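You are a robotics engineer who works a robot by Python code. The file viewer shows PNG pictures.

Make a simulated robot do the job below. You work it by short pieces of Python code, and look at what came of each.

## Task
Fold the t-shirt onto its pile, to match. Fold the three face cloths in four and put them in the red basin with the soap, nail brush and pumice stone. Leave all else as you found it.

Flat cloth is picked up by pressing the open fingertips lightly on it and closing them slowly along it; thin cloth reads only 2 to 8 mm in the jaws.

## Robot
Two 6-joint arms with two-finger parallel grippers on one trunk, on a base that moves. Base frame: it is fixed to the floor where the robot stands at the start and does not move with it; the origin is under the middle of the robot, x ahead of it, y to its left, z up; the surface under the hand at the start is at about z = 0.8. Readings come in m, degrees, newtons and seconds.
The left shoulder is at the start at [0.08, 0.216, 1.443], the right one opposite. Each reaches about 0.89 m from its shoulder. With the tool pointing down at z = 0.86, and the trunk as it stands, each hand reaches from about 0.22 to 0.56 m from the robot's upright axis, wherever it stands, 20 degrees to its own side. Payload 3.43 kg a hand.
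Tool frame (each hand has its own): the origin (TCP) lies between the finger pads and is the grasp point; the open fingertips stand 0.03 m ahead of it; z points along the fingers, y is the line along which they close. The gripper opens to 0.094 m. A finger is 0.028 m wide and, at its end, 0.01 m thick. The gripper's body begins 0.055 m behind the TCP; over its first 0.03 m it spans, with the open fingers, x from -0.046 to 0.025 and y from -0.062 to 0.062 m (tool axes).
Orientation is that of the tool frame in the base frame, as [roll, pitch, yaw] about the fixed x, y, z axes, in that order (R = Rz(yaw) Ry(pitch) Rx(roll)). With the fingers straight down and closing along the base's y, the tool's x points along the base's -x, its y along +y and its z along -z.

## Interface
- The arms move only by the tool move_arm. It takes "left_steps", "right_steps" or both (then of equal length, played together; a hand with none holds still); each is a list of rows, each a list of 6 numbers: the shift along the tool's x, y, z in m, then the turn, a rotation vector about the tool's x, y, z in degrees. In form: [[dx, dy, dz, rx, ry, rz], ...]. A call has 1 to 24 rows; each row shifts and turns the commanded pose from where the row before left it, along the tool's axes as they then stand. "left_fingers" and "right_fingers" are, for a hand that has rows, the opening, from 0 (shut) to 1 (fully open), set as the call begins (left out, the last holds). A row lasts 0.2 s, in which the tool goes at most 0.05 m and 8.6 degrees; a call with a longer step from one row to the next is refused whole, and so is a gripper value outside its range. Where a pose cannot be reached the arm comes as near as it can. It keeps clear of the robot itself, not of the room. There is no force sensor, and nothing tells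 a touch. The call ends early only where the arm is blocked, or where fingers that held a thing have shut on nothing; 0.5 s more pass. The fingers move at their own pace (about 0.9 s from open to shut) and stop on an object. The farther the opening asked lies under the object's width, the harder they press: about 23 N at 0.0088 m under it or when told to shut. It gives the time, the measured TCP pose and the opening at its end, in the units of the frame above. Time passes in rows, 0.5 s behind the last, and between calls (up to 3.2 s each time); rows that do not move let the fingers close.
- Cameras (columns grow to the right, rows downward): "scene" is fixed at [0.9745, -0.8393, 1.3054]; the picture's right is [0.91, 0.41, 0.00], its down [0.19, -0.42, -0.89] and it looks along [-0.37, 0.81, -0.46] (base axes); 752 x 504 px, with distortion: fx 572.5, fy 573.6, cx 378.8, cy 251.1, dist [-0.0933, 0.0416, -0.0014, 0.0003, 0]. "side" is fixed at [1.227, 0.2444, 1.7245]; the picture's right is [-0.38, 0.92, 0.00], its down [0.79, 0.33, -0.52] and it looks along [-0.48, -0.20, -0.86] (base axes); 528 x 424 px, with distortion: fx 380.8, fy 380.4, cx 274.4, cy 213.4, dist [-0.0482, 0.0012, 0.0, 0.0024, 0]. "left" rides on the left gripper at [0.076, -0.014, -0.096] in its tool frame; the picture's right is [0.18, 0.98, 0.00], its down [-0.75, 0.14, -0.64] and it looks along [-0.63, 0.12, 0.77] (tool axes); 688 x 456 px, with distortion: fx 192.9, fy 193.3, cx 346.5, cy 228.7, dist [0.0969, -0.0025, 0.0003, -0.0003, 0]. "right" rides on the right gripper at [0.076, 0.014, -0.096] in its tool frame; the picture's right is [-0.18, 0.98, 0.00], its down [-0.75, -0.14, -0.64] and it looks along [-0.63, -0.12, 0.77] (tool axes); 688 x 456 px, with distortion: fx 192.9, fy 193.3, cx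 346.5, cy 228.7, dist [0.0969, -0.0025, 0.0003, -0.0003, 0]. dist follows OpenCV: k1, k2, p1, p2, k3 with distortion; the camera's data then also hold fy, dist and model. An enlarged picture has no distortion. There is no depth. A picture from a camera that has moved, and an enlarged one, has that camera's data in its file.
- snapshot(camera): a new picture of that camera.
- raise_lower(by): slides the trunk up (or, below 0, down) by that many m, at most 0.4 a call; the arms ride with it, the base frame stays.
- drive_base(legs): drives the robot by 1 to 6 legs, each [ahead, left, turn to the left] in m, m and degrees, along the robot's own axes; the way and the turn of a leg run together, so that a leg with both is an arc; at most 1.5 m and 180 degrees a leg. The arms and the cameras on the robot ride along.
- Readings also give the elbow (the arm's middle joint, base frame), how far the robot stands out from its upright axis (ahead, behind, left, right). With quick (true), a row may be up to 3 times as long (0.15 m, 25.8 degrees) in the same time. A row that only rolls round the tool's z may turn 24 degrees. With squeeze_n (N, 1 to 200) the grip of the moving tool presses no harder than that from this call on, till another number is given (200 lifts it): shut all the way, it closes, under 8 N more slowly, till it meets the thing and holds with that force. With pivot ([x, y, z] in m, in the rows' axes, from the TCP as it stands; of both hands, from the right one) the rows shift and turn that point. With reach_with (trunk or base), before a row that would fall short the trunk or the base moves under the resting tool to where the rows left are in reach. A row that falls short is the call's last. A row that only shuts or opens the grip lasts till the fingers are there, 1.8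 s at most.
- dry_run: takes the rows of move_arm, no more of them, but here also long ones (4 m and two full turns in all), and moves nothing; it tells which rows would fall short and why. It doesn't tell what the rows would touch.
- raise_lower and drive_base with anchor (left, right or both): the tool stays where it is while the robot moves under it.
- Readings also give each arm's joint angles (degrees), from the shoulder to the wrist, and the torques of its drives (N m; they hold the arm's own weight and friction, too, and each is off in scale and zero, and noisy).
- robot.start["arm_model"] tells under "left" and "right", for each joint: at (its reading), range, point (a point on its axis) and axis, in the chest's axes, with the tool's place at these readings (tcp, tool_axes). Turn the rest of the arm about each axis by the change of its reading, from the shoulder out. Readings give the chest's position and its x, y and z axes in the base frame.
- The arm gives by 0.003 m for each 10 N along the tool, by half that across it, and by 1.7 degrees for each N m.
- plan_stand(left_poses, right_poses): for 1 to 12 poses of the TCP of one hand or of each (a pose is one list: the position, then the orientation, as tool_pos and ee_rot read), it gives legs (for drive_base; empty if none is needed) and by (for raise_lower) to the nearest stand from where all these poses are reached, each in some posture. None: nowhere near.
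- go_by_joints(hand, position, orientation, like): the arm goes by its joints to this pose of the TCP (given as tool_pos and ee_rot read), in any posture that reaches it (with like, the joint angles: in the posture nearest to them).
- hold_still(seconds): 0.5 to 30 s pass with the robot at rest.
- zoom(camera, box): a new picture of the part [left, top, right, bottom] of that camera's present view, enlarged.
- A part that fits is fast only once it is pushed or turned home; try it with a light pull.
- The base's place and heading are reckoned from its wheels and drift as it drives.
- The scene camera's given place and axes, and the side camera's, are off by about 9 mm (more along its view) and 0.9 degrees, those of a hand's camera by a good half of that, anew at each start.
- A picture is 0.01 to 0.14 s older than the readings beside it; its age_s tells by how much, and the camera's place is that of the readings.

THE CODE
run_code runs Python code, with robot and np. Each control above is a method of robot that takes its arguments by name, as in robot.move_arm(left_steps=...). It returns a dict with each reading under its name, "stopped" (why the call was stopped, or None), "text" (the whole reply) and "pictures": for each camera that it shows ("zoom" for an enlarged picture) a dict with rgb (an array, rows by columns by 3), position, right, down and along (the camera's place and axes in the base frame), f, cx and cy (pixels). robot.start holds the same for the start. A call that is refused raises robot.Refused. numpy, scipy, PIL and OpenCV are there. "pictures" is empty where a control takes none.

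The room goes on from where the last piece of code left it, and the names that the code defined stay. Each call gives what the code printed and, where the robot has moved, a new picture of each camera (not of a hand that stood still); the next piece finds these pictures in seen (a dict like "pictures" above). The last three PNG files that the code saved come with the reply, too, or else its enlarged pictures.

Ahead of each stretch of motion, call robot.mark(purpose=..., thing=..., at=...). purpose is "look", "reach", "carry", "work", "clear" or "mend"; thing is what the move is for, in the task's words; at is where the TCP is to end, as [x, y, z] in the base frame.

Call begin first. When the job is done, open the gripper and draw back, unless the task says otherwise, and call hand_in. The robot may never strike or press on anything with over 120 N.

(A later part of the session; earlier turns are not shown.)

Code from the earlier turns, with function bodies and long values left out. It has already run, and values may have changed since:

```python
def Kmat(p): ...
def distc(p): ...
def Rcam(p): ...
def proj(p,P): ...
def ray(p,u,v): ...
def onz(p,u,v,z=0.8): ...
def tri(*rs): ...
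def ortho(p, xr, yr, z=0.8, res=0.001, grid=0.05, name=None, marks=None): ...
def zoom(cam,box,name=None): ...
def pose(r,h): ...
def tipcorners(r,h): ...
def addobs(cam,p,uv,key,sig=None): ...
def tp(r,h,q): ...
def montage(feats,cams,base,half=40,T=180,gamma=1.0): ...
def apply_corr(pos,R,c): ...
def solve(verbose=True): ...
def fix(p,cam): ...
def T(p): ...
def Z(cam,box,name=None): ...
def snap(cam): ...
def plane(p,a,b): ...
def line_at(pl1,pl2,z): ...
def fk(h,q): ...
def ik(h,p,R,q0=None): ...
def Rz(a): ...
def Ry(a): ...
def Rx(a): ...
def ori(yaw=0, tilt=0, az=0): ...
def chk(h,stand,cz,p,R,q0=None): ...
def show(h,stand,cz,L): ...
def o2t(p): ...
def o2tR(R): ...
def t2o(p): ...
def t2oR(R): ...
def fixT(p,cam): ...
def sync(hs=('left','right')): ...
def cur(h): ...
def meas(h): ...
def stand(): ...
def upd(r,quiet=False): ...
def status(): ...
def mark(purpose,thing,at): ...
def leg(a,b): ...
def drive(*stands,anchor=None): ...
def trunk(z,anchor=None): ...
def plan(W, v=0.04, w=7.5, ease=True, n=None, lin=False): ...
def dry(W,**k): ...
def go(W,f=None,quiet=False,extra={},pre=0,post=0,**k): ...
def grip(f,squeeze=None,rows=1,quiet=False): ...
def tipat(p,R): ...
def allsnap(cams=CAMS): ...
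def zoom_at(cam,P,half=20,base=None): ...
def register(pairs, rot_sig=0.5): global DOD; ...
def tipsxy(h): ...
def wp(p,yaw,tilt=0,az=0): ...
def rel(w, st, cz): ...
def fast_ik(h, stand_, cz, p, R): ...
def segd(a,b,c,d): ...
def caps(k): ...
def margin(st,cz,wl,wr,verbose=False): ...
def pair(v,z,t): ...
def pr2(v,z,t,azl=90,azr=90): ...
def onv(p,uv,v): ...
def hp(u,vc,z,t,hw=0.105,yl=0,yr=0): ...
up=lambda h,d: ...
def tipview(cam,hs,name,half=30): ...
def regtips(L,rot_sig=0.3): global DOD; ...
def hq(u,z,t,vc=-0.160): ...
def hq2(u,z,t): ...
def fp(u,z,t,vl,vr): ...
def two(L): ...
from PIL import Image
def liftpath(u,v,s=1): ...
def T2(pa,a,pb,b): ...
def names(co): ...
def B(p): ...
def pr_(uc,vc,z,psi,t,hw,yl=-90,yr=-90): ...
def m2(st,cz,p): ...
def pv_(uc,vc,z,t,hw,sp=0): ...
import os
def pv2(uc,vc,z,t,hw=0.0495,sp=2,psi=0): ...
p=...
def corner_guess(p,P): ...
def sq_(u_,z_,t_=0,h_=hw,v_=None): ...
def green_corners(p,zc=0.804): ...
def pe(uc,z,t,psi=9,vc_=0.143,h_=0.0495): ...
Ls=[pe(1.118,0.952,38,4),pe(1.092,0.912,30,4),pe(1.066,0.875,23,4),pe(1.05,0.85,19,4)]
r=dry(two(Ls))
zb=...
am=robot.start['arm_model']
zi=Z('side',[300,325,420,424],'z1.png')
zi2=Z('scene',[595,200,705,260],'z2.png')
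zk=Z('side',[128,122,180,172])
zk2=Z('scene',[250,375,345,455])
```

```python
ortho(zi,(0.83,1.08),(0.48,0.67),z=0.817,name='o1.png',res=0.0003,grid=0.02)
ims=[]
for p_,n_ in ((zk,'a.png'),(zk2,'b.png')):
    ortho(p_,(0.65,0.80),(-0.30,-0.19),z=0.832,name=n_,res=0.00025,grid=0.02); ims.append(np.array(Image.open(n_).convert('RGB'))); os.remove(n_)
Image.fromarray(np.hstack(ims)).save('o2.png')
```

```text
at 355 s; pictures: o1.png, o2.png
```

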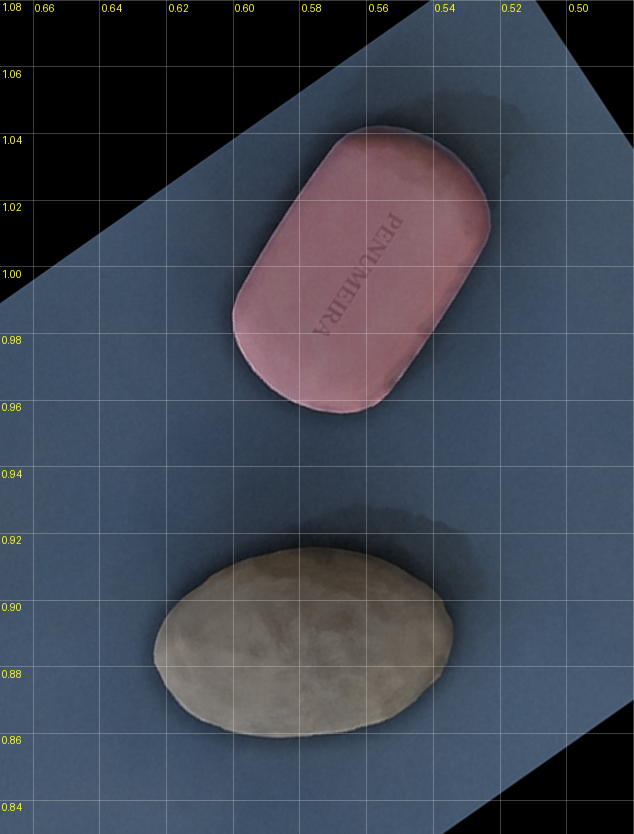

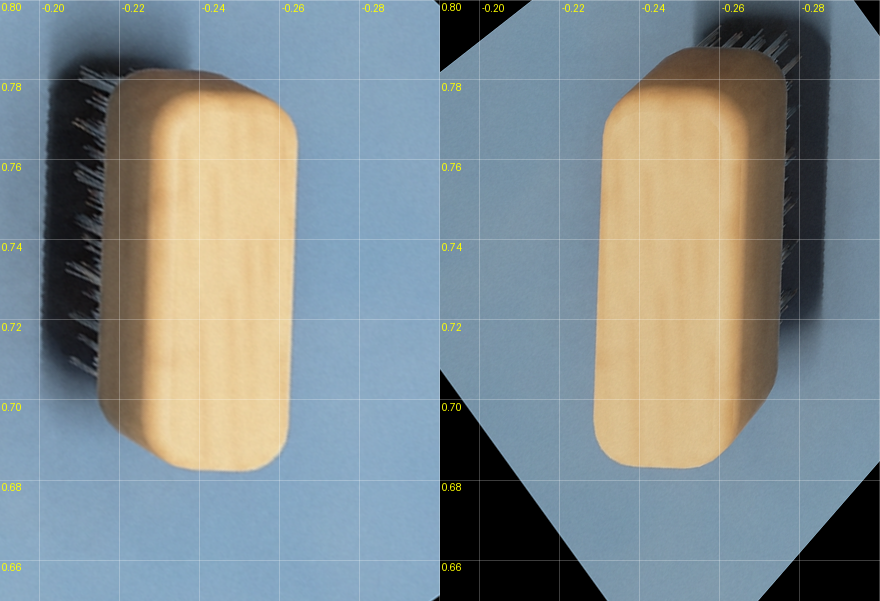

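```python
st=stand()
def mg(cz,l=None,r=None): return round(float(margin(st,cz,l,r)),3)
for cz in (1.29,1.31,1.33):
    print(cz,'brush',mg(cz,r=wp((0.73,-0.2465,0.81),-1.5)),mg(cz,r=wp((0.73,-0.2465,0.85),-1.5,5,-20)),'pum',[mg(cz,l=wp((0.8875,0.579,0.812),-84,t_,96)) for t_ in (40,45,50)])
for cz in (1.14,1.16,1.18,1.2):
    print(cz,'brush place',[mg(cz,r=wp((0.978,v_,0.815),90,t_,0)) for v_,t_ in [(0.11,0),(0.13,0),(0.13,3),(0.15,3)]],
      'pum place',[mg(cz,l=wp((u_,0.34,0.816),-165,t_,15)) for u_,t_ in [(1.15,40),(1.15,45),(1.15,50),(1.16,45),(1.16,50)]],
      'soap pick',[mg(cz,l=wp((0.999,0.562,0.808),-31,t_,-31)) for t_ in (10,15,20,25)],'soap place',[mg(cz,l=wp((1.025,0.33,0.83),-10,t_,-10)) for t_ in (10,15,20)])
```

```text
1.29 brush 0.001 -0.011 pum [0.095, 0.1, 0.089]
1.31 brush 0.014 0.003 pum [0.101, 0.084, 0.061]
1.33 brush 0.028 0.016 pum [0.076, 0.055, 0.02]
1.14 brush place [0.039, 0.013, 0.059, 0.04] pum place [-1.0, 0.034, 0.065, -1.0, 0.03] soap pick [0.051, 0.078, 0.08, 0.085] soap place [0.064, 0.065, 0.072]
1.16 brush place [0.027, -0.009, 0.051, 0.027] pum place [-1.0, 0.008, 0.047, -1.0, -0.002] soap pick [0.039, 0.077, 0.091, 0.095] soap place [0.074, 0.075, 0.082]
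1.18 brush place [0.006, -1.0, 0.038, 0.007] pum place [-1.0, -1.0, 0.021, -1.0, -1.0] soap pick [0.021, 0.065, 0.093, 0.106] soap place [0.084, 0.086, 0.093]
1.2 brush place [-1.0, -1.0, 0.019, -1.0] pum place [-1.0, -1.0, -1.0, -1.0, -1.0] soap pick [-0.01, 0.05, 0.08, 0.102] soap place [0.074, 0.097, 0.104]
at 355 s; pictures: none, as the robot has not moved
```

```python
mark('clear','green face cloth',(1.03,0.09,1.02))
go(two([pe(1.04,0.853,17,4),pe(1.035,0.866,16,4)]),f={'left':0.035,'right':0.035},pre=1,quiet=True)
trunk(1.32)
zb=Z('side',[100,270,240,400],'z2.png')
z1=Z('scene',[590,280,752,400],'z1.png')
pl=Z('left',[230,70,470,230]); prr=Z('right',[220,70,460,230])
Image.fromarray(np.hstack([pl['rgb'],prr['rgb']])).save('z3.png')
```

```text
t=359.2 stand [ 0.255  0.153 -0.49 ] chest z 1.319
  left [1.0232 0.1927 1.0255] off mm [0. 0. 0.] deg 0.0 grip 0.0347 q [-14.4  60.6  45.   -3.2 -89.6 -71.6] tq [ 0.09 22.83  6.65 -0.08  0.25  0.03] el [0.66 0.28 1.17]
  right [1.0298 0.092  1.025 ] off mm [0. 0. 0.] deg 0.0 grip 0.0348 q [-13.7  62.8  40.4  -0.9 -87.  -81.1] tq [ 0.52 23.32  8.48 -0.1   0.14 -0.25] el [0.66 0.01 1.19]
at 359 s; pictures: scene, right, left, side, z2.png, z1.png, z3.png
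```

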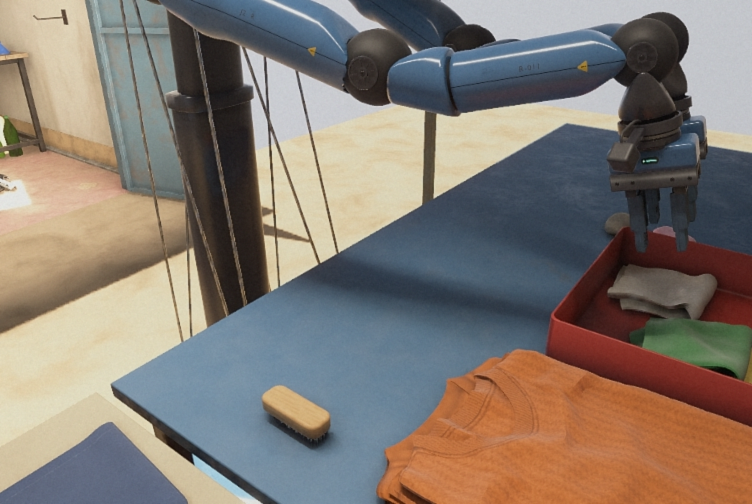

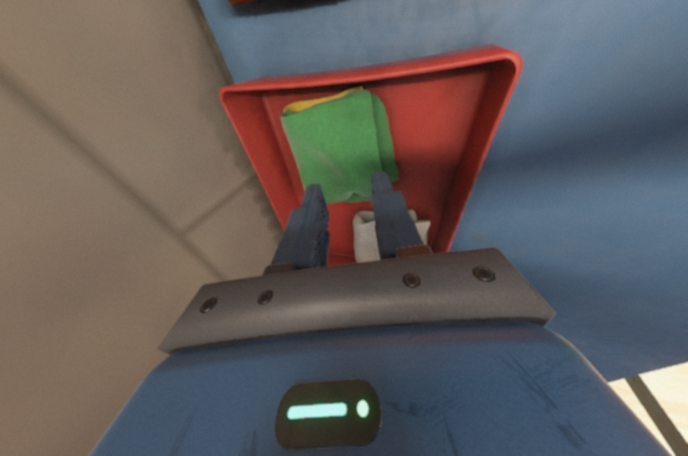

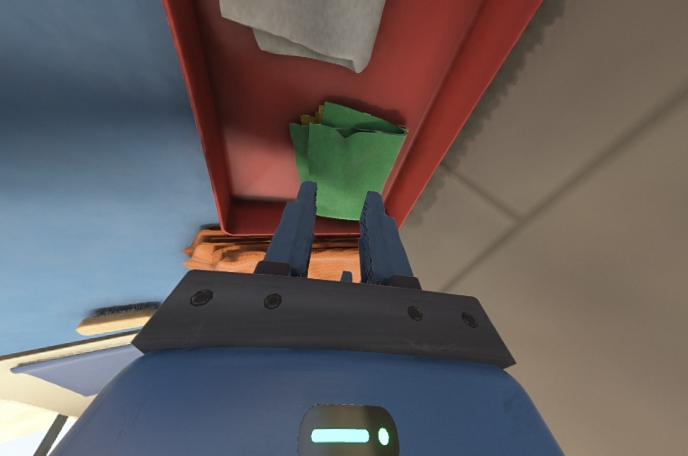

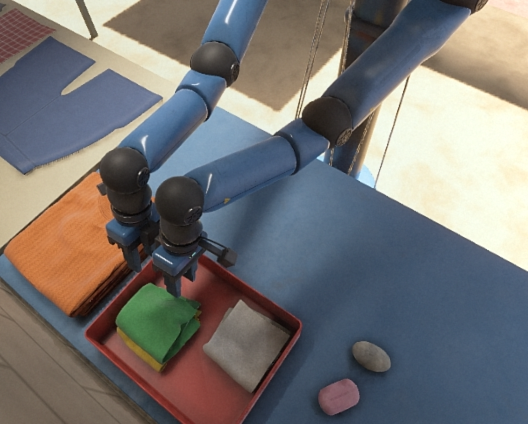

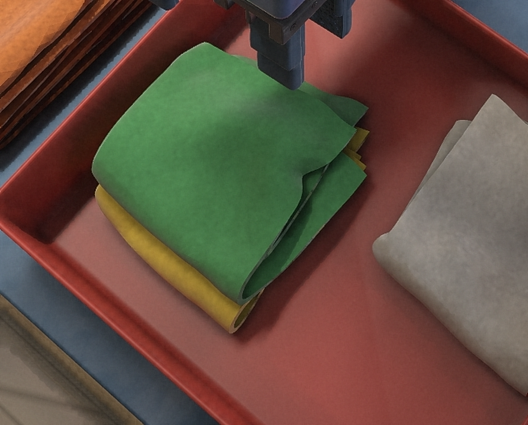

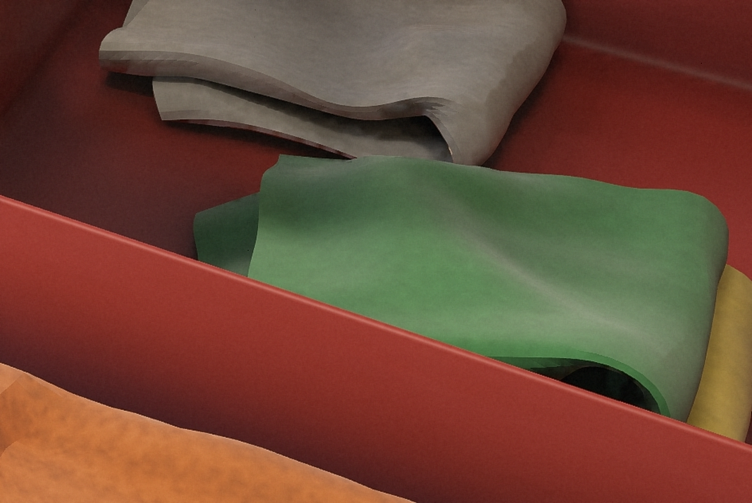

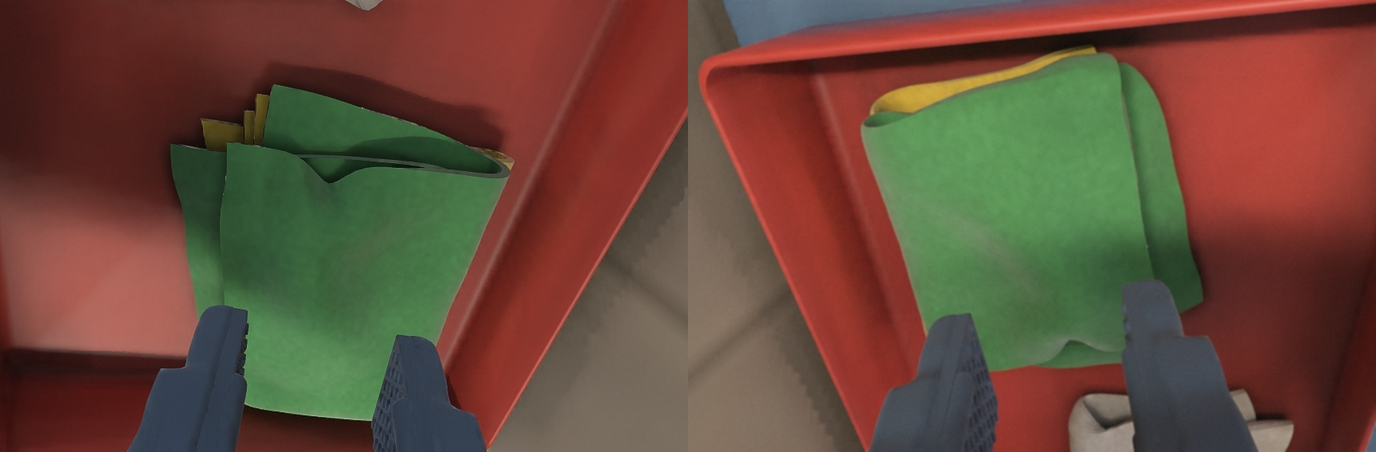

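```python
Lw=[wp((0.97,0.31,0.985),-85,24,45),wp((0.905,0.46,0.945),-84,38,85),wp((0.89,0.545,0.875),-84,47,95),wp((0.8885,0.566,0.848),-84,48,96)]
Rw=[wp((0.94,0.01,0.985),68,21,0),wp((0.83,-0.14,0.945),30,18,-15),wp((0.745,-0.235,0.88),3,8,-20),wp((0.731,-0.2465,0.85),-1.5,3,-20)]
print([m2(stand(),1.319,p_) for p_ in zip(Lw,Rw)])
W={'left':Lw,'right':Rw}
r=dry(W); print(r['text'][:300])
if 'every row' in r['text']:
    mark('reach','nail brush and pumice stone',(0.73,-0.2465,0.84))
    go(W,f={'left':0.078,'right':0.058})
    zt=tipview('side',['left','right'],'z2.png',half=35)
    pl=Z('left',[210,70,480,250]); prr=Z('right',[210,70,480,250])
    Image.fromarray(np.hstack([pl['rgb'],prr['rgb']])).save('z3.png')
```

```text
[(0.044, 0.039), (0.031, 0.008), (0.074, 0.001), (0.094, 0.003)]
15 rows: every row is in reach
every row is in reach
t=362.7 stand [ 0.255  0.153 -0.49 ] chest z 1.319
  left [0.8904 0.5444 0.8689] off mm [-0.4  0.6  0.8] deg 0.5 grip 0.0777 q [  3.5  38.4  48.9 -48.  -90.6 -86.3] tq [ 0.44 18.67  6.82 -0.74 -0.28 -0.08] el [0.59 0.38 1.06]
  right [ 0.7285 -0.246   0.8808] off mm [-1.  -0.   0.8] deg 0.5 grip 0.0578 q [  23.8   14.1  102.5    0.2 -114.   -22.9] tq [ 0.33 12.08  7.99 -0.11  0.01 -0.29] el [ 0.45 -0.12  0.98]
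at 363 s; pictures: scene, right, left, side, z2.png, z3.png
```

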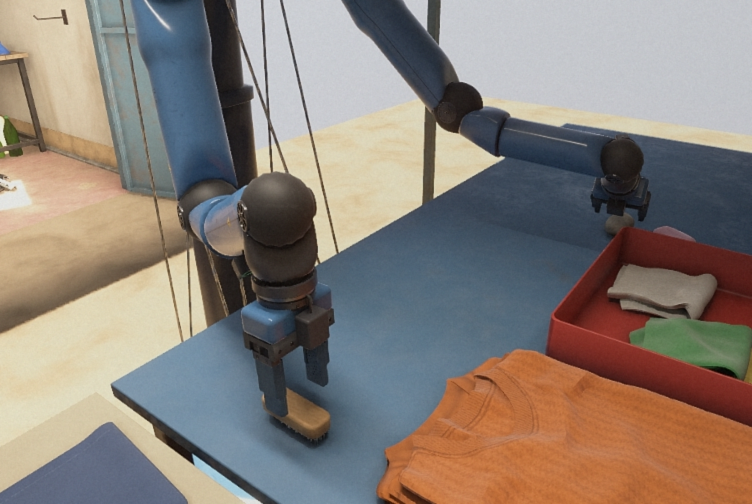

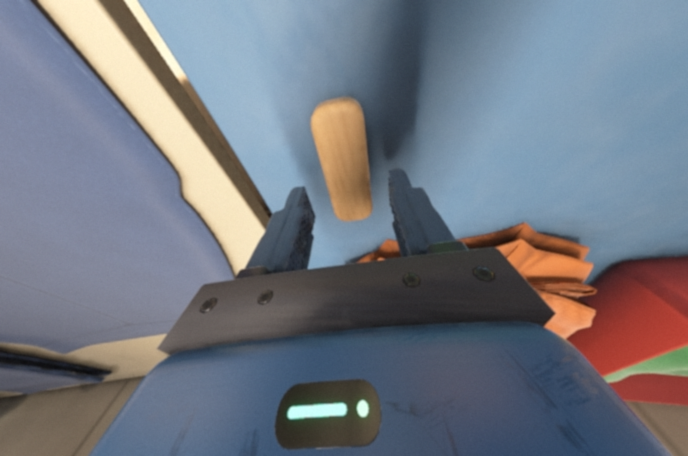

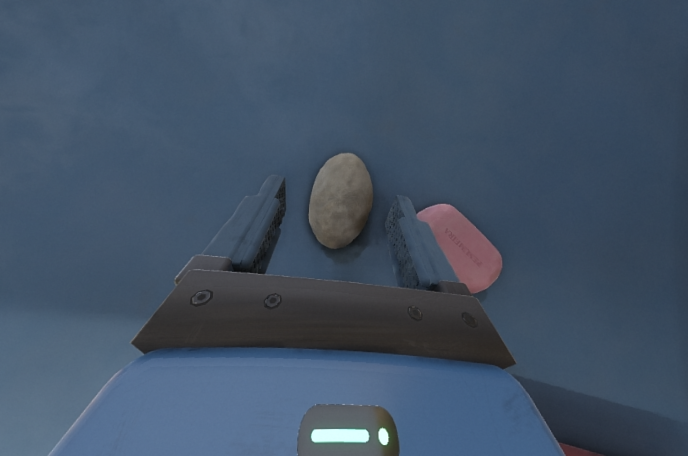

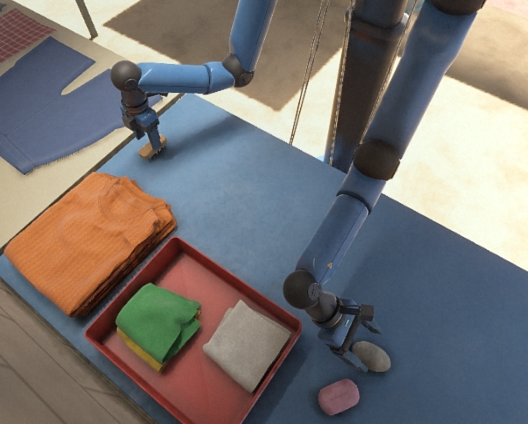

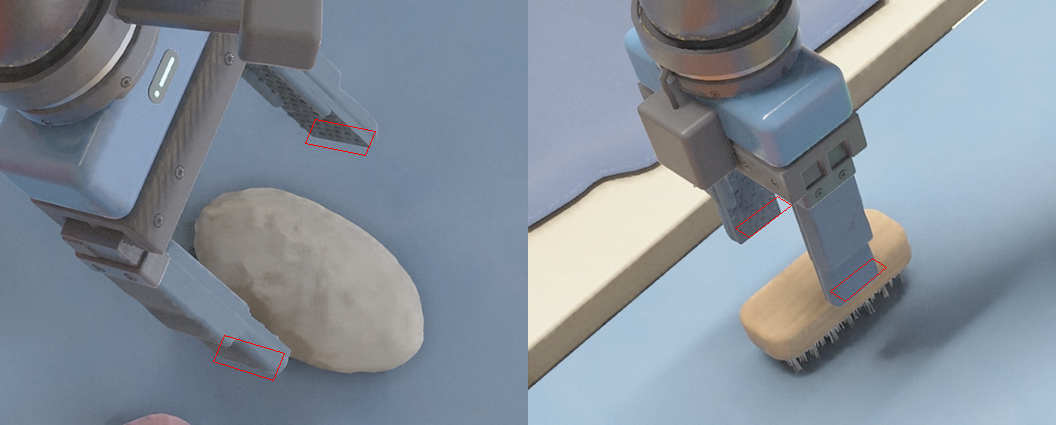

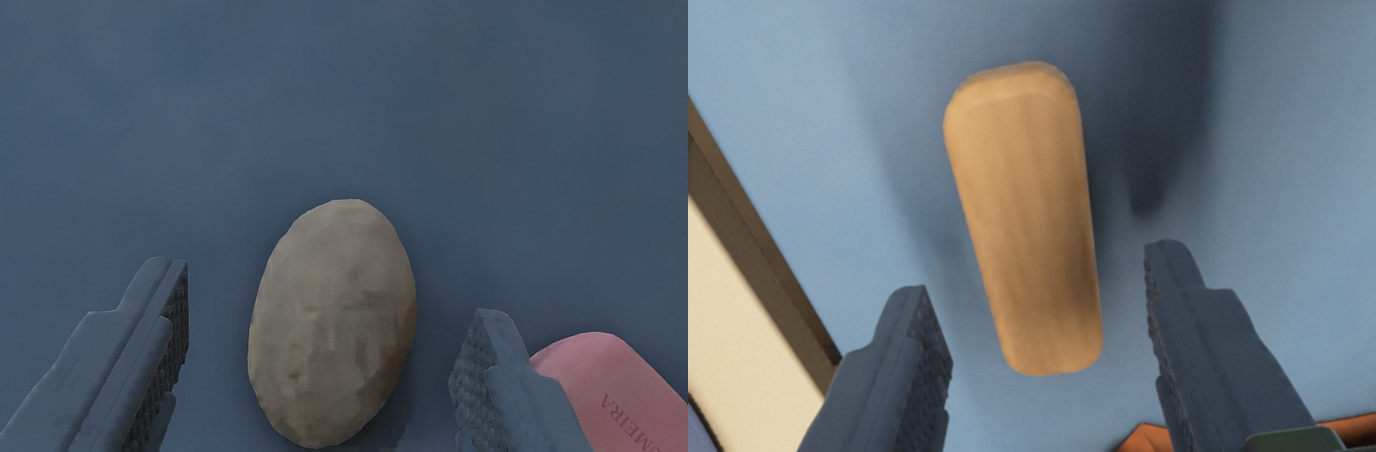

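```python
ortho(pl,(0.83,0.95),(0.51,0.65),z=0.817,name='a.png',res=0.00025,grid=0.02,marks=tipsxy('left'))
ortho(prr,(0.67,0.79),(-0.31,-0.19),z=0.829,name='b.png',res=0.00025,grid=0.02,marks=tipsxy('right'))
Image.fromarray(np.hstack([np.array(Image.open(n_).convert('RGB')) for n_ in ('a.png','b.png')])).save('o1.png'); os.remove('a.png'); os.remove('b.png')
zq=Z('scene',[595,195,655,245],'z1.png')
print('pumice centre',T2(pl,(331,322),zi,(308,133)))
```

```text
pumice centre (array([0.8878, 0.5786, 0.8187]), [0.0010347035712468576, 0.0010347035712469925])
at 363 s; pictures: o1.png, z1.png
```

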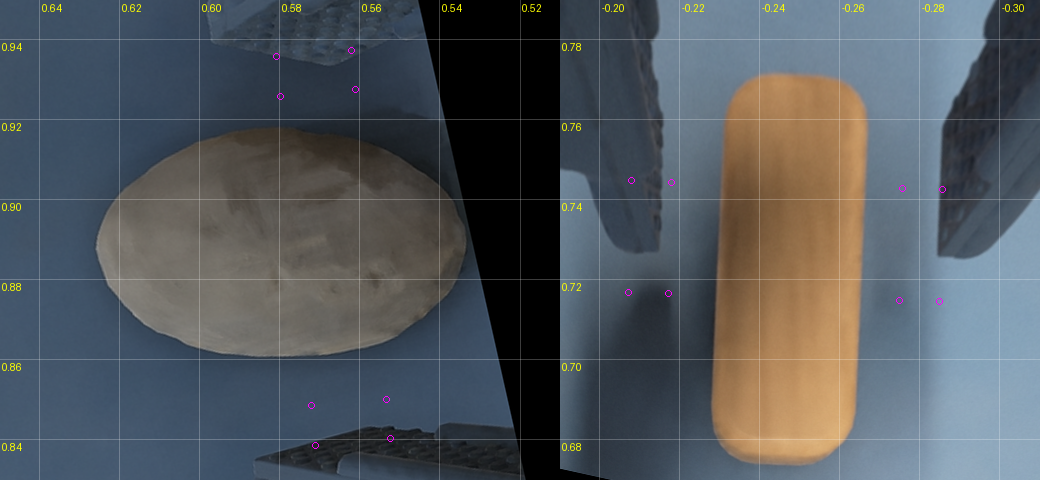

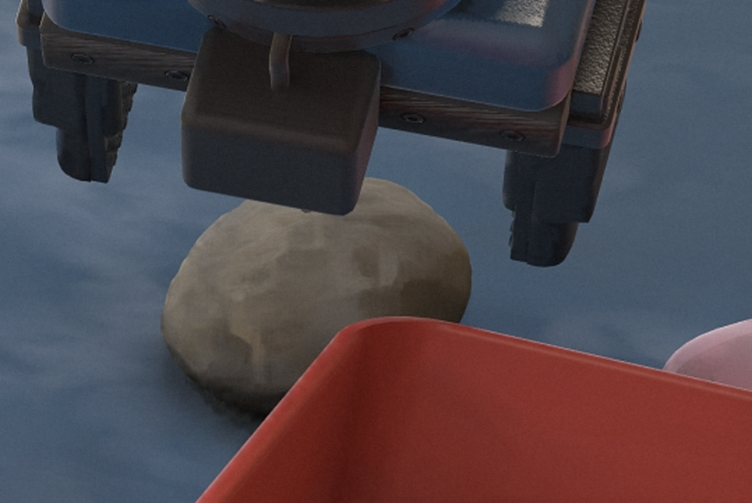

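```python
Lw=[wp((0.889,0.582,0.828),-88,48,92),wp((0.8888,0.5885,0.8135),-88,48,92)]
Rw=[wp((0.727,-0.2475,0.83),-2,1,-20),wp((0.7262,-0.2475,0.8105),-2)]
W={'left':Lw,'right':Rw}
r=dry(W); print(r['text'][:300])
if 'every row' in r['text']:
    go(W)
    grip({'left':0,'right':0},squeeze=16)
    pl=Z('left',[210,70,480,250]); prr=Z('right',[210,70,480,250])
    Image.fromarray(np.hstack([pl['rgb'],prr['rgb']])).save('z3.png')
```

```text
3 rows: every row is in reach
every row is in reach
t=363.7 stand [ 0.255  0.153 -0.49 ] chest z 1.319
  left [0.8895 0.5663 0.8338] off mm [-0.1  0.1  0.2] deg 0.3 grip 0.0777 q [  5.7  37.6  43.7 -48.8 -81.9 -85.5] tq [ 0.34 18.78  6.72 -0.84 -0.12  0.  ] el [0.59 0.39 1.06]
  right [ 0.725  -0.2464  0.8412] off mm [-1.2  1.1  0.7] deg 0.1 grip 0.0578 q [  24.    13.3   96.2    0.1 -109.5  -22.8] tq [ 0.46 12.04  8.26 -0.09 -0.16 -0.24] el [ 0.44 -0.12  0.98]
t=365.6 stand [ 0.255  0.153 -0.49 ] chest z 1.319
  left [0.8895 0.5665 0.8341] off mm [-0.1  0.3  0.5] deg 0.4 grip 0.0556 q [  5.7  37.9  43.3 -48.6 -82.1 -85.9] tq [ 0.42 18.51  5.88 -0.69 -0.02 -0.05] el [0.59 0.39 1.06]
  right [ 0.7252 -0.247   0.8408] off mm [-1.   0.5  0.3] deg 0.1 grip 0.0354 q [  24.1   13.4   96.     0.1 -109.5  -22.8] tq [ 0.75 12.67  8.11 -0.08 -0.15 -0.26] el [ 0.44 -0.12  0.98]
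at 366 s; pictures: scene, right, left, side, z3.png
```

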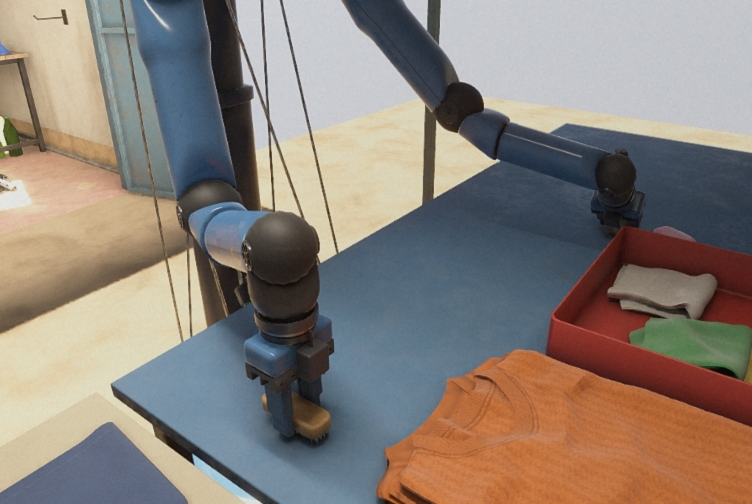

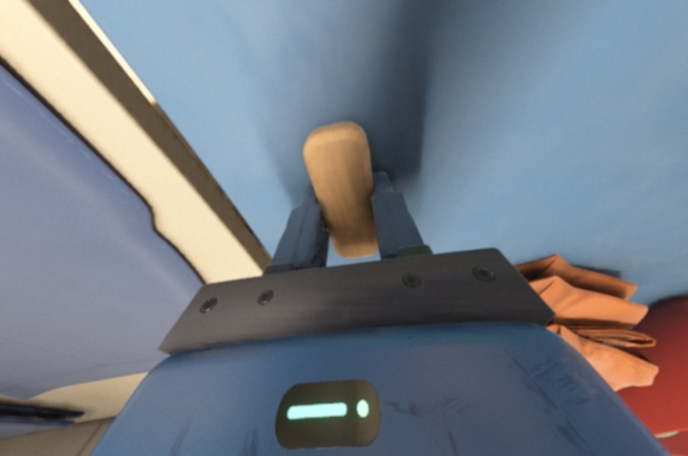

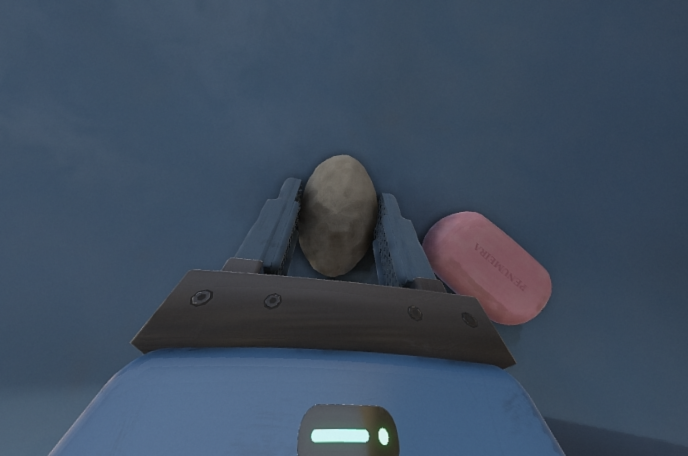

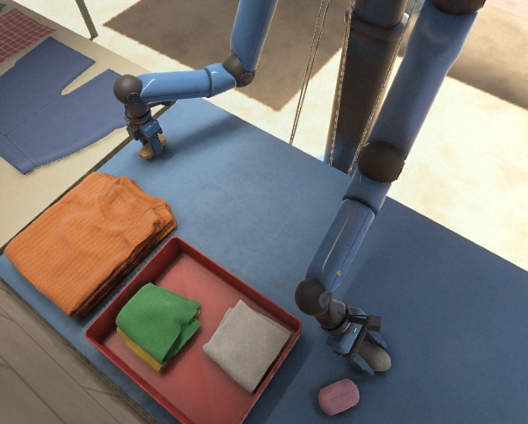

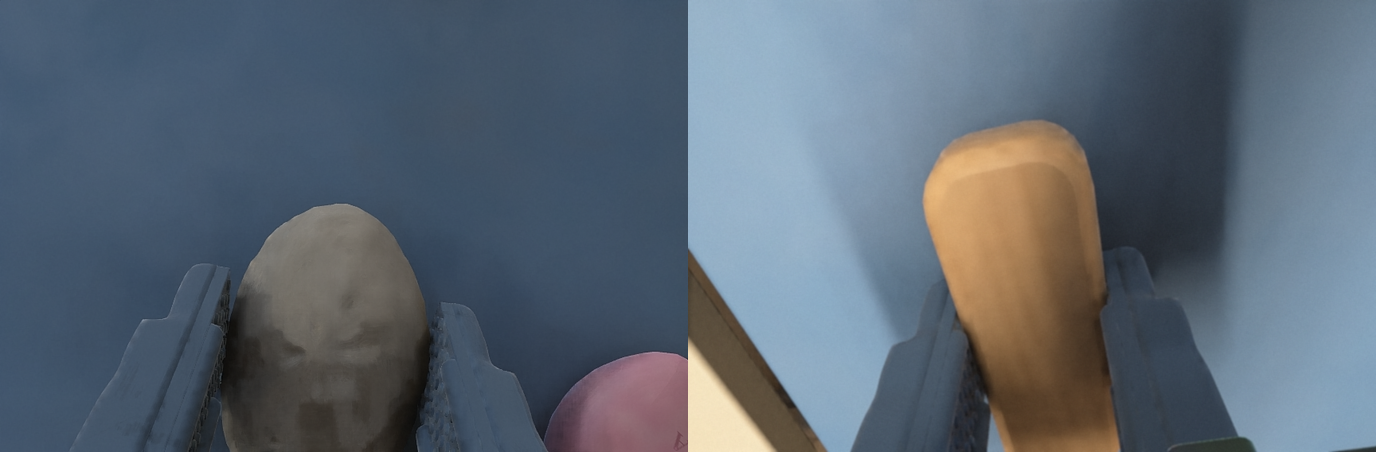

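```python
status()
import inspect
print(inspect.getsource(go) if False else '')
try:
    print(cur('left'), cur('right'))
    print(stand())
except Exception as e:
    print(e)
Z('side',[100,250,310,400],'z1')
p=snap('scene')
from PIL import Image
Image.fromarray(p['rgb']).save('scene_now.png')
p=snap('side')
Image.fromarray(p['rgb']).save('side_now.png')
```

```text
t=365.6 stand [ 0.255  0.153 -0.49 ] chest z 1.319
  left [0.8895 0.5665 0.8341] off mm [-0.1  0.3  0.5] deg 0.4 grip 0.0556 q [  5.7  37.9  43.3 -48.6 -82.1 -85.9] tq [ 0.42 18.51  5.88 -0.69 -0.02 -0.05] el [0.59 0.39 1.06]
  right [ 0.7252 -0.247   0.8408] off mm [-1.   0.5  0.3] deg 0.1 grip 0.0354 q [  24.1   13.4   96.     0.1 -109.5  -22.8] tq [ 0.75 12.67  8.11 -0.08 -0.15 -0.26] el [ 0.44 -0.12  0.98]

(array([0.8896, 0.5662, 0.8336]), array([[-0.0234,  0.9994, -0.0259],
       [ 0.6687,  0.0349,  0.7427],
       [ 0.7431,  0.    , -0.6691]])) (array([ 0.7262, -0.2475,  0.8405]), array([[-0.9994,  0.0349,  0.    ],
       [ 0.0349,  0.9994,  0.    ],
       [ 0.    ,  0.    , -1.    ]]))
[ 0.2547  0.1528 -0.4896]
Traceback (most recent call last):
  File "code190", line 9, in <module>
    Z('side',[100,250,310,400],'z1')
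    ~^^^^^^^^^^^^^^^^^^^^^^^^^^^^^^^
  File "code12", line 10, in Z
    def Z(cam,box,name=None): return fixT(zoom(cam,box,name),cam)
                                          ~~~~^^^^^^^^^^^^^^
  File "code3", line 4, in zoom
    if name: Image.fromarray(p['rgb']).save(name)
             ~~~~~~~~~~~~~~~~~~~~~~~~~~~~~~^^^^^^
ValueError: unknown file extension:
at 366 s; pictures: 855_zoom.png
```

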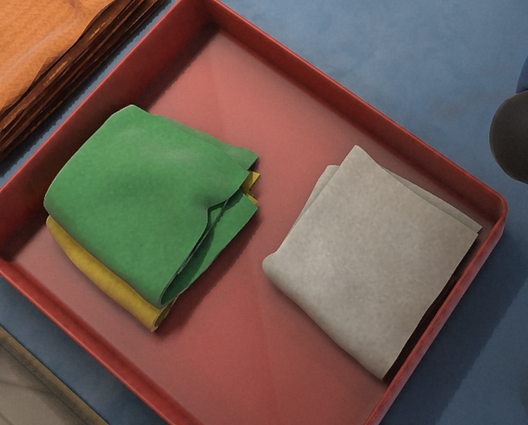

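```python
from PIL import Image
p=snap('scene'); Image.fromarray(p['rgb']).save('scene_now.png')
p=snap('side'); Image.fromarray(p['rgb']).save('side_now.png')
pz=Z('side',[60,200,360,424],None)
ortho(pz,(0.88,1.27),(0.0,0.47),z=0.815,name='o1.png')
```

```text
at 366 s; pictures: scene_now.png, side_now.png, o1.png
```

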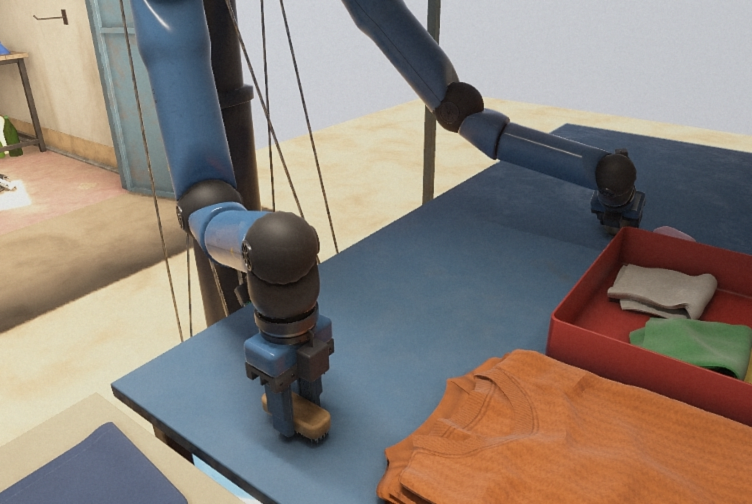

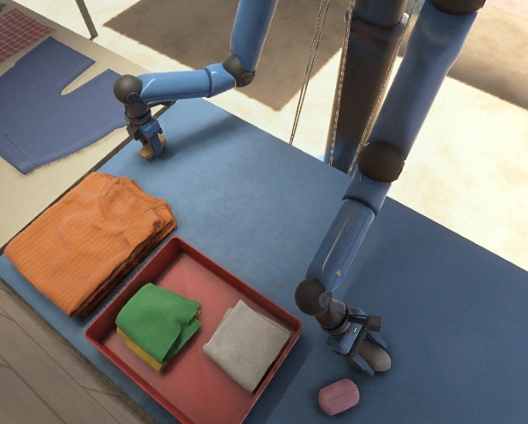

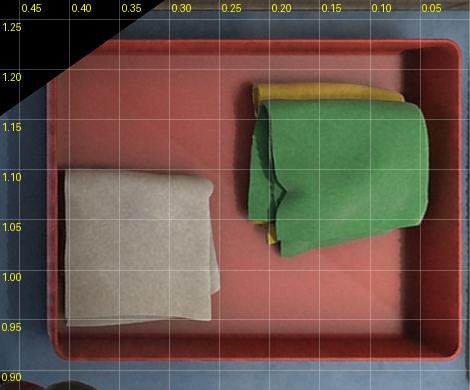

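```python
for zt in (1.0,1.03,1.05):
    print(zt, mg(1.319,l=wp((1.152,0.342,zt),-165,48,15)), mg(1.319,r=wp((0.978,0.12,zt),90,2,0)))
for cz in (1.12,1.14,1.15,1.17,1.2):
    print(cz,[ (np.round(mg(cz,l=wp((1.152,0.342,z),-165,48,15)),3), np.round(mg(cz,r=wp((0.978,0.12,z),90,2,0)),3)) for z in (0.815,0.86,0.90)])
W={'left':[wp((0.8888,0.5885,0.90),-88,48,92),wp((0.95,0.54,0.98),-110,48,70),wp((1.07,0.43,1.02),-140,48,40),wp((1.152,0.342,1.03),-165,48,15)],
   'right':[wp((0.7262,-0.2475,0.90),-2,3,0),wp((0.79,-0.16,0.98),20,18,10),wp((0.89,-0.02,1.02),55,15,10),wp((0.978,0.12,1.03),90,2,0)]}
r=dry(W); print(r['text'])
```

```text
1.0 0.053 0.054
1.03 0.073 0.038
1.05 0.083 0.029
1.12 [(np.float64(0.063), np.float64(0.046)), (np.float64(0.087), np.float64(0.026)), (np.float64(0.099), np.float64(0.011))]
1.14 [(np.float64(0.048), np.float64(0.057)), (np.float64(0.078), np.float64(0.034)), (np.float64(0.094), np.float64(0.018))]
1.15 [(np.float64(0.038), np.float64(0.053)), (np.float64(0.073), np.float64(0.039)), (np.float64(0.09), np.float64(0.022))]
1.17 [(np.float64(0.01), np.float64(0.041)), (np.float64(0.06), np.float64(0.049)), (np.float64(0.083), np.float64(0.03))]
1.2 [(np.float64(-1.0), np.float64(0.013)), (np.float64(0.032), np.float64(0.051)), (np.float64(0.067), np.float64(0.044))]
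17 rows: right hand would fall short: row 2, 3, 4, 16, 17 (row 2: joint 5 at its end (1 is at the shoulder); short by 0.026 m and 1.0 degrees; another posture of the arm reaches the last pose; with reach_with the robot looks for a place from which the rows are in reach)
right hand would fall short: row 2, 3, 4, 16, 17 (row 2: joint 5 at its end (1 is at the shoulder); short by 0.026 m and 1.0 degrees; another posture of the arm reaches the last pose; with reach_with the robot looks for a place from which the rows are in reach)
at 366 s; pictures: scene, side
```

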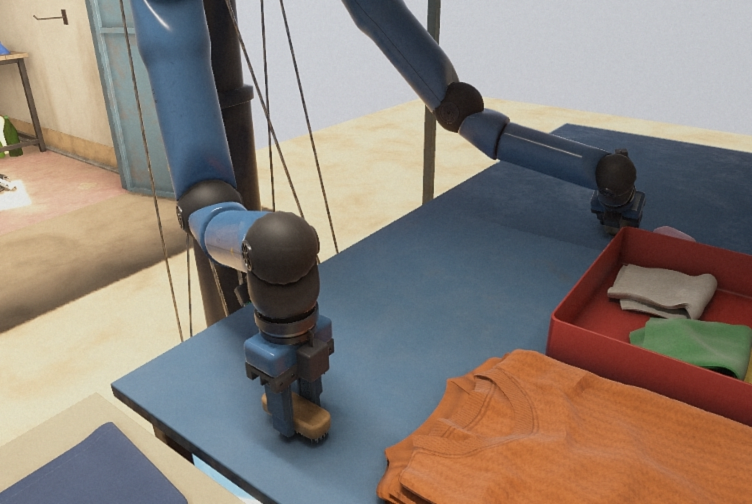

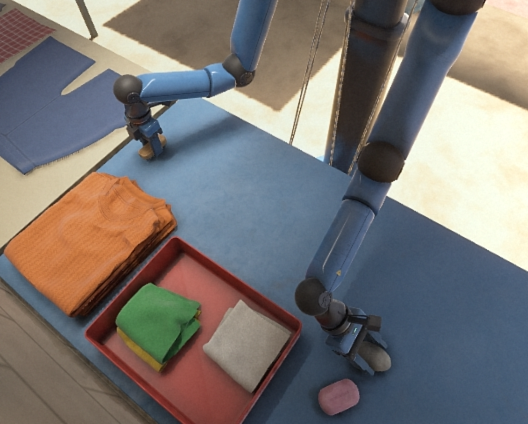

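```python
W={'left':[wp((0.8888,0.5885,0.88),-88,48,92),wp((0.95,0.54,0.97),-110,48,70),wp((1.07,0.43,1.02),-140,48,40),wp((1.152,0.342,1.03),-165,48,15)],
   'right':[wp((0.745,-0.24,0.88),0,14,0),wp((0.81,-0.15,0.97),22,24,12),wp((0.90,-0.01,1.02),57,20,15),wp((0.978,0.12,1.03),90,10,15)]}
r=dry(W); print(r['text'])
seen_tmp=None
```

```text
16 rows: right hand would fall short: row 8 (row 8: joint 5 at its end (1 is at the shoulder); short by 0.013 m and 3.0 degrees; another posture of the arm reaches the last pose; with reach_with the robot looks for a place from which the rows are in reach)
right hand would fall short: row 8 (row 8: joint 5 at its end (1 is at the shoulder); short by 0.013 m and 3.0 degrees; another posture of the arm reaches the last pose; with reach_with the robot looks for a place from which the rows are in reach)
at 366 s; pictures: scene, side
```

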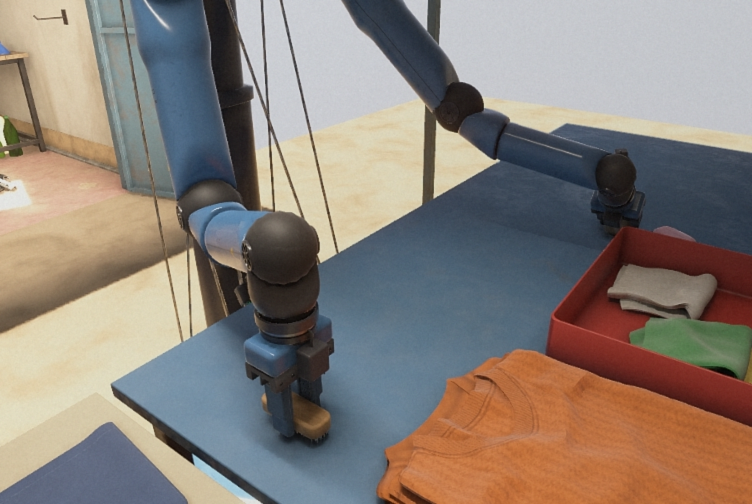

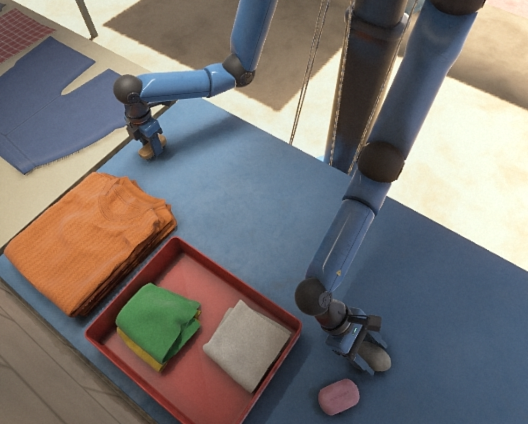

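```python
W={'left':[wp((0.8888,0.5885,0.88),-88,48,92),wp((0.95,0.54,0.97),-110,48,70),wp((1.07,0.43,1.02),-140,48,40),wp((1.152,0.342,1.03),-165,48,15)],
   'right':[wp((0.745,-0.24,0.88),0,15,0),wp((0.82,-0.14,0.955),22,27,12),wp((0.905,-0.01,1.01),57,22,15),wp((0.978,0.12,1.03),90,10,15)]}
r=dry(W); print(r['text'][:300])
if 'every row' in r['text']:
    mark('carry','nail brush and pumice stone',(0.978,0.12,1.06))
    go(W)
    status()
```

```text
16 rows: every row is in reach
every row is in reach
t=369.4 stand [ 0.255  0.153 -0.49 ] chest z 1.319
  left [1.13   0.3361 1.0501] off mm [-0.4 -0.1  0. ] deg 0.3 grip 0.0556 q [  -5.3   59.    41.8  -18.5  -56.2 -155.4] tq [ 0.84 23.71  7.7  -0.4   0.89  0.08] el [0.67 0.33 1.16]
  right [0.9719 0.1189 1.061 ] off mm [-1.1  0.3  1.5] deg 0.1 grip 0.0354 q [ -17.    58.2   57.4   -0.4 -105.6  -73.7] tq [ 0.86 22.85  8.3  -0.04  0.09 -0.25] el [0.65 0.03 1.16]
t=369.4 stand [ 0.255  0.153 -0.49 ] chest z 1.319
  left [1.13   0.3361 1.0501] off mm [-0.4 -0.1  0. ] deg 0.3 grip 0.0556 q [  -5.3   59.    41.8  -18.5  -56.2 -155.4] tq [ 0.84 23.71  7.7  -0.4   0.89  0.08] el [0.67 0.33 1.16]
  right [0.9719 0.1189 1.061 ] off mm [-1.1  0.3  1.5] deg 0.1 grip 0.0354 q [ -17.    58.2   57.4   -0.4 -105.6  -73.7] tq [ 0.86 22.85  8.3  -0.04  0.09 -0.25] el [0.65 0.03 1.16]
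at 369 s; pictures: scene, right, left, side
```

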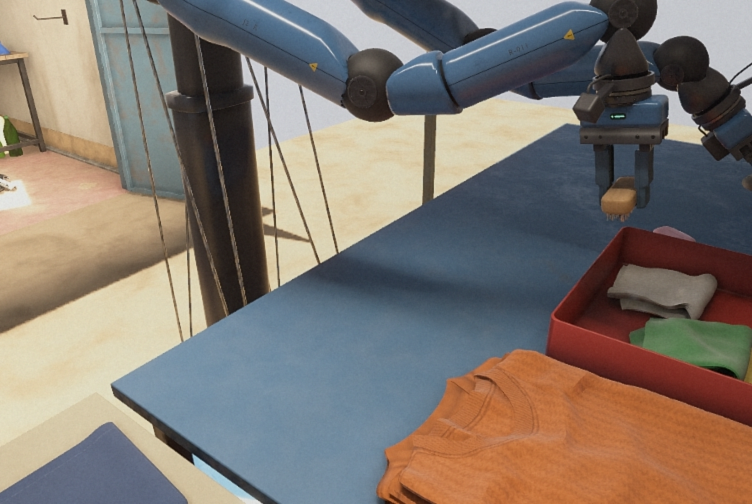

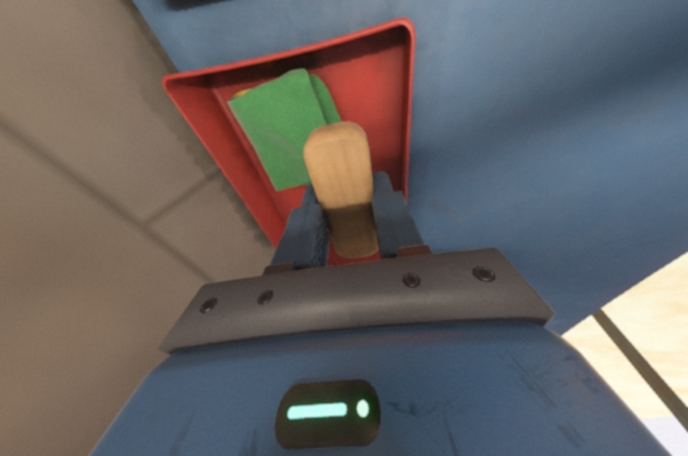

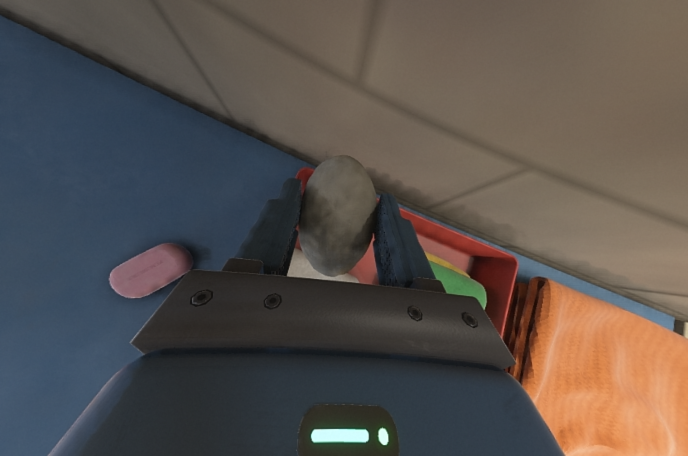

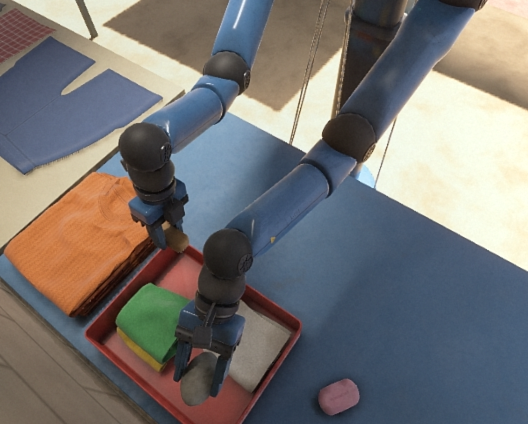

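```python
mark('carry','nail brush and pumice stone',(0.973,0.119,0.89))
trunk(1.15)
status()
pz=Z('side',[60,180,360,424],'z1.png')
```

```text
t=372.0 stand [ 0.255  0.153 -0.49 ] chest z 1.149
  left [1.1301 0.3361 0.8821] off mm [0. 0. 0.] deg 0.0 grip 0.0556 q [  -5.4   59.1   41.9  -18.6  -56.4 -155.4] tq [ 0.85 24.06  7.53 -0.33  1.08  0.  ] el [0.67 0.33 1.  ]
  right [0.9723 0.119  0.8918] off mm [0. 0. 0.] deg 0.0 grip 0.0354 q [ -16.9   58.3   57.2   -0.4 -105.6  -73.7] tq [ 0.71 22.69  8.35 -0.14  0.22 -0.26] el [0.65 0.03 0.99]
t=372.0 stand [ 0.255  0.153 -0.49 ] chest z 1.149
  left [1.1301 0.3361 0.8821] off mm [0. 0. 0.] deg 0.0 grip 0.0556 q [  -5.4   59.1   41.9  -18.6  -56.4 -155.4] tq [ 0.85 24.06  7.53 -0.33  1.08  0.  ] el [0.67 0.33 1.  ]
  right [0.9723 0.119  0.8918] off mm [0. 0. 0.] deg 0.0 grip 0.0354 q [ -16.9   58.3   57.2   -0.4 -105.6  -73.7] tq [ 0.71 22.69  8.35 -0.14  0.22 -0.26] el [0.65 0.03 0.99]
at 372 s; pictures: scene, right, left, side, z1.png
```

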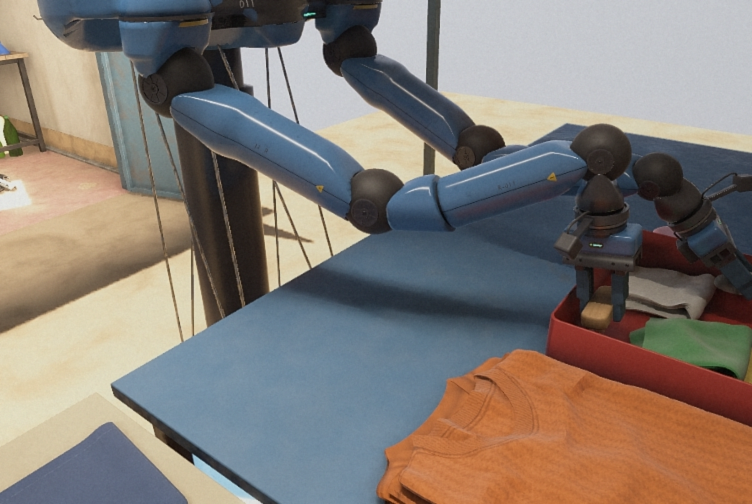

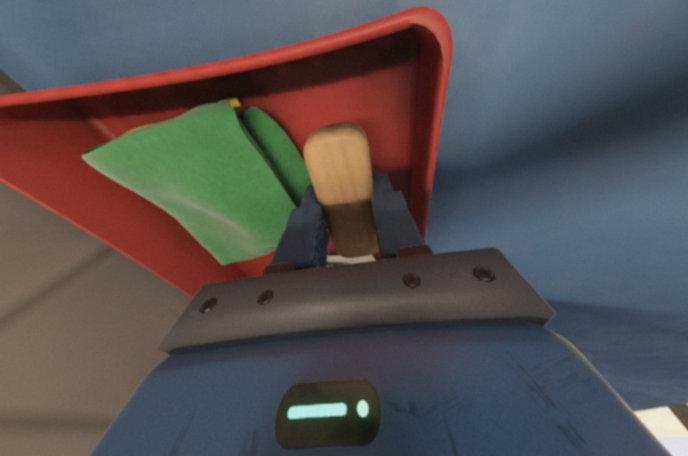

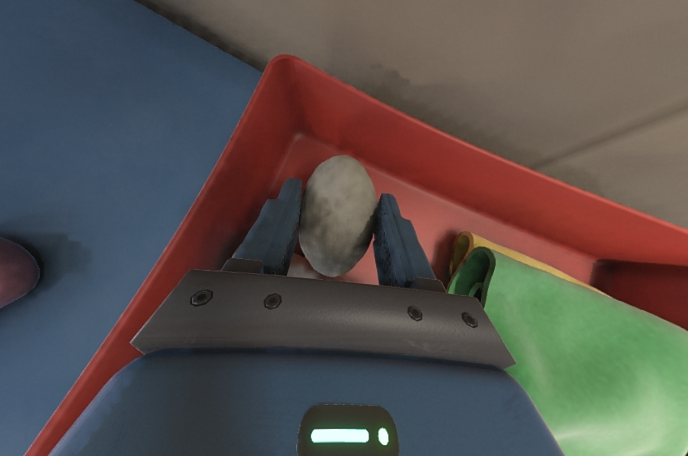

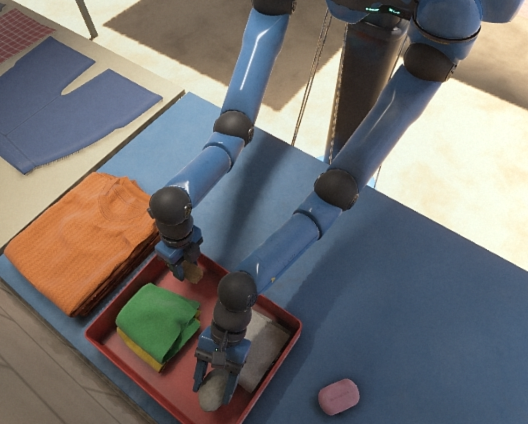

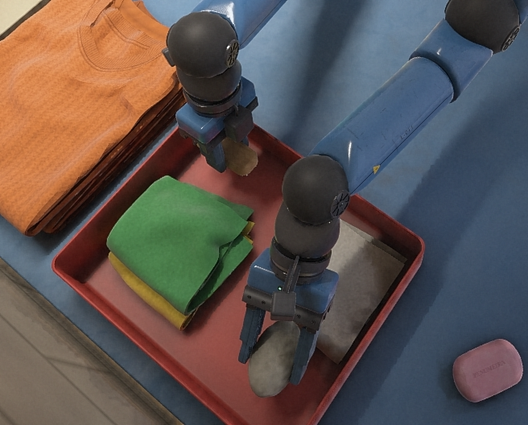

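```python
pr=snap('right'); pl=snap('left')
ortho(pr,(0.88,1.10),(0.0,0.22),z=0.876,name='o1.png',marks=tipsxy('right'))
ortho(pr,(0.88,1.10),(0.0,0.22),z=0.806,name='o2.png',marks=tipsxy('right'))
ortho(pl,(1.05,1.28),(0.2,0.46),z=0.806,name='o3.png',marks=tipsxy('left'))
```

```text
at 372 s; pictures: o1.png, o2.png, o3.png
```

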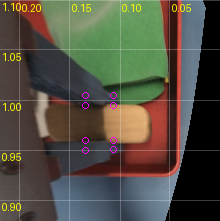

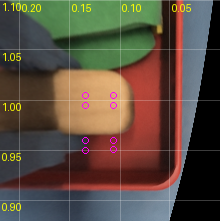

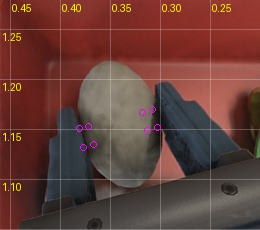

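```python
W={'left':[wp((1.158,0.342,0.835),-165,48,15),wp((1.158,0.342,0.818),-165,48,15)],
   'right':[wp((0.981,0.122,0.835),90,4,15),wp((0.981,0.122,0.8155),90,1,15)]}
r=dry(W); print(r['text'][:300])
if 'every row' in r['text']:
    mark('carry','nail brush and pumice stone',(0.981,0.122,0.8455))
    go(W,quiet=True)
    status()
    pz=Z('side',[100,220,320,424],'z1.png')
```

```text
3 rows: every row is in reach
every row is in reach
t=373.1 stand [ 0.255  0.153 -0.49 ] chest z 1.149
  left [1.136  0.3357 0.838 ] off mm [-0.5 -0.6 -0.1] deg 0.5 grip 0.0556 q [  -5.4   61.7   28.5  -21.8  -46.1 -149.8] tq [ 0.73 23.06  7.32 -0.13  0.56 -0.04] el [0.67 0.33 1.01]
  right [0.98   0.122  0.8457] off mm [-0.5  0.1  0.2] deg 0.4 grip 0.0354 q [-16.9  67.9  29.4   0.  -95.9 -73.6] tq [ 1.03 24.05  8.2  -0.09 -0.21 -0.26] el [0.67 0.03 1.05]
at 373 s; pictures: scene, right, left, side, z1.png
```

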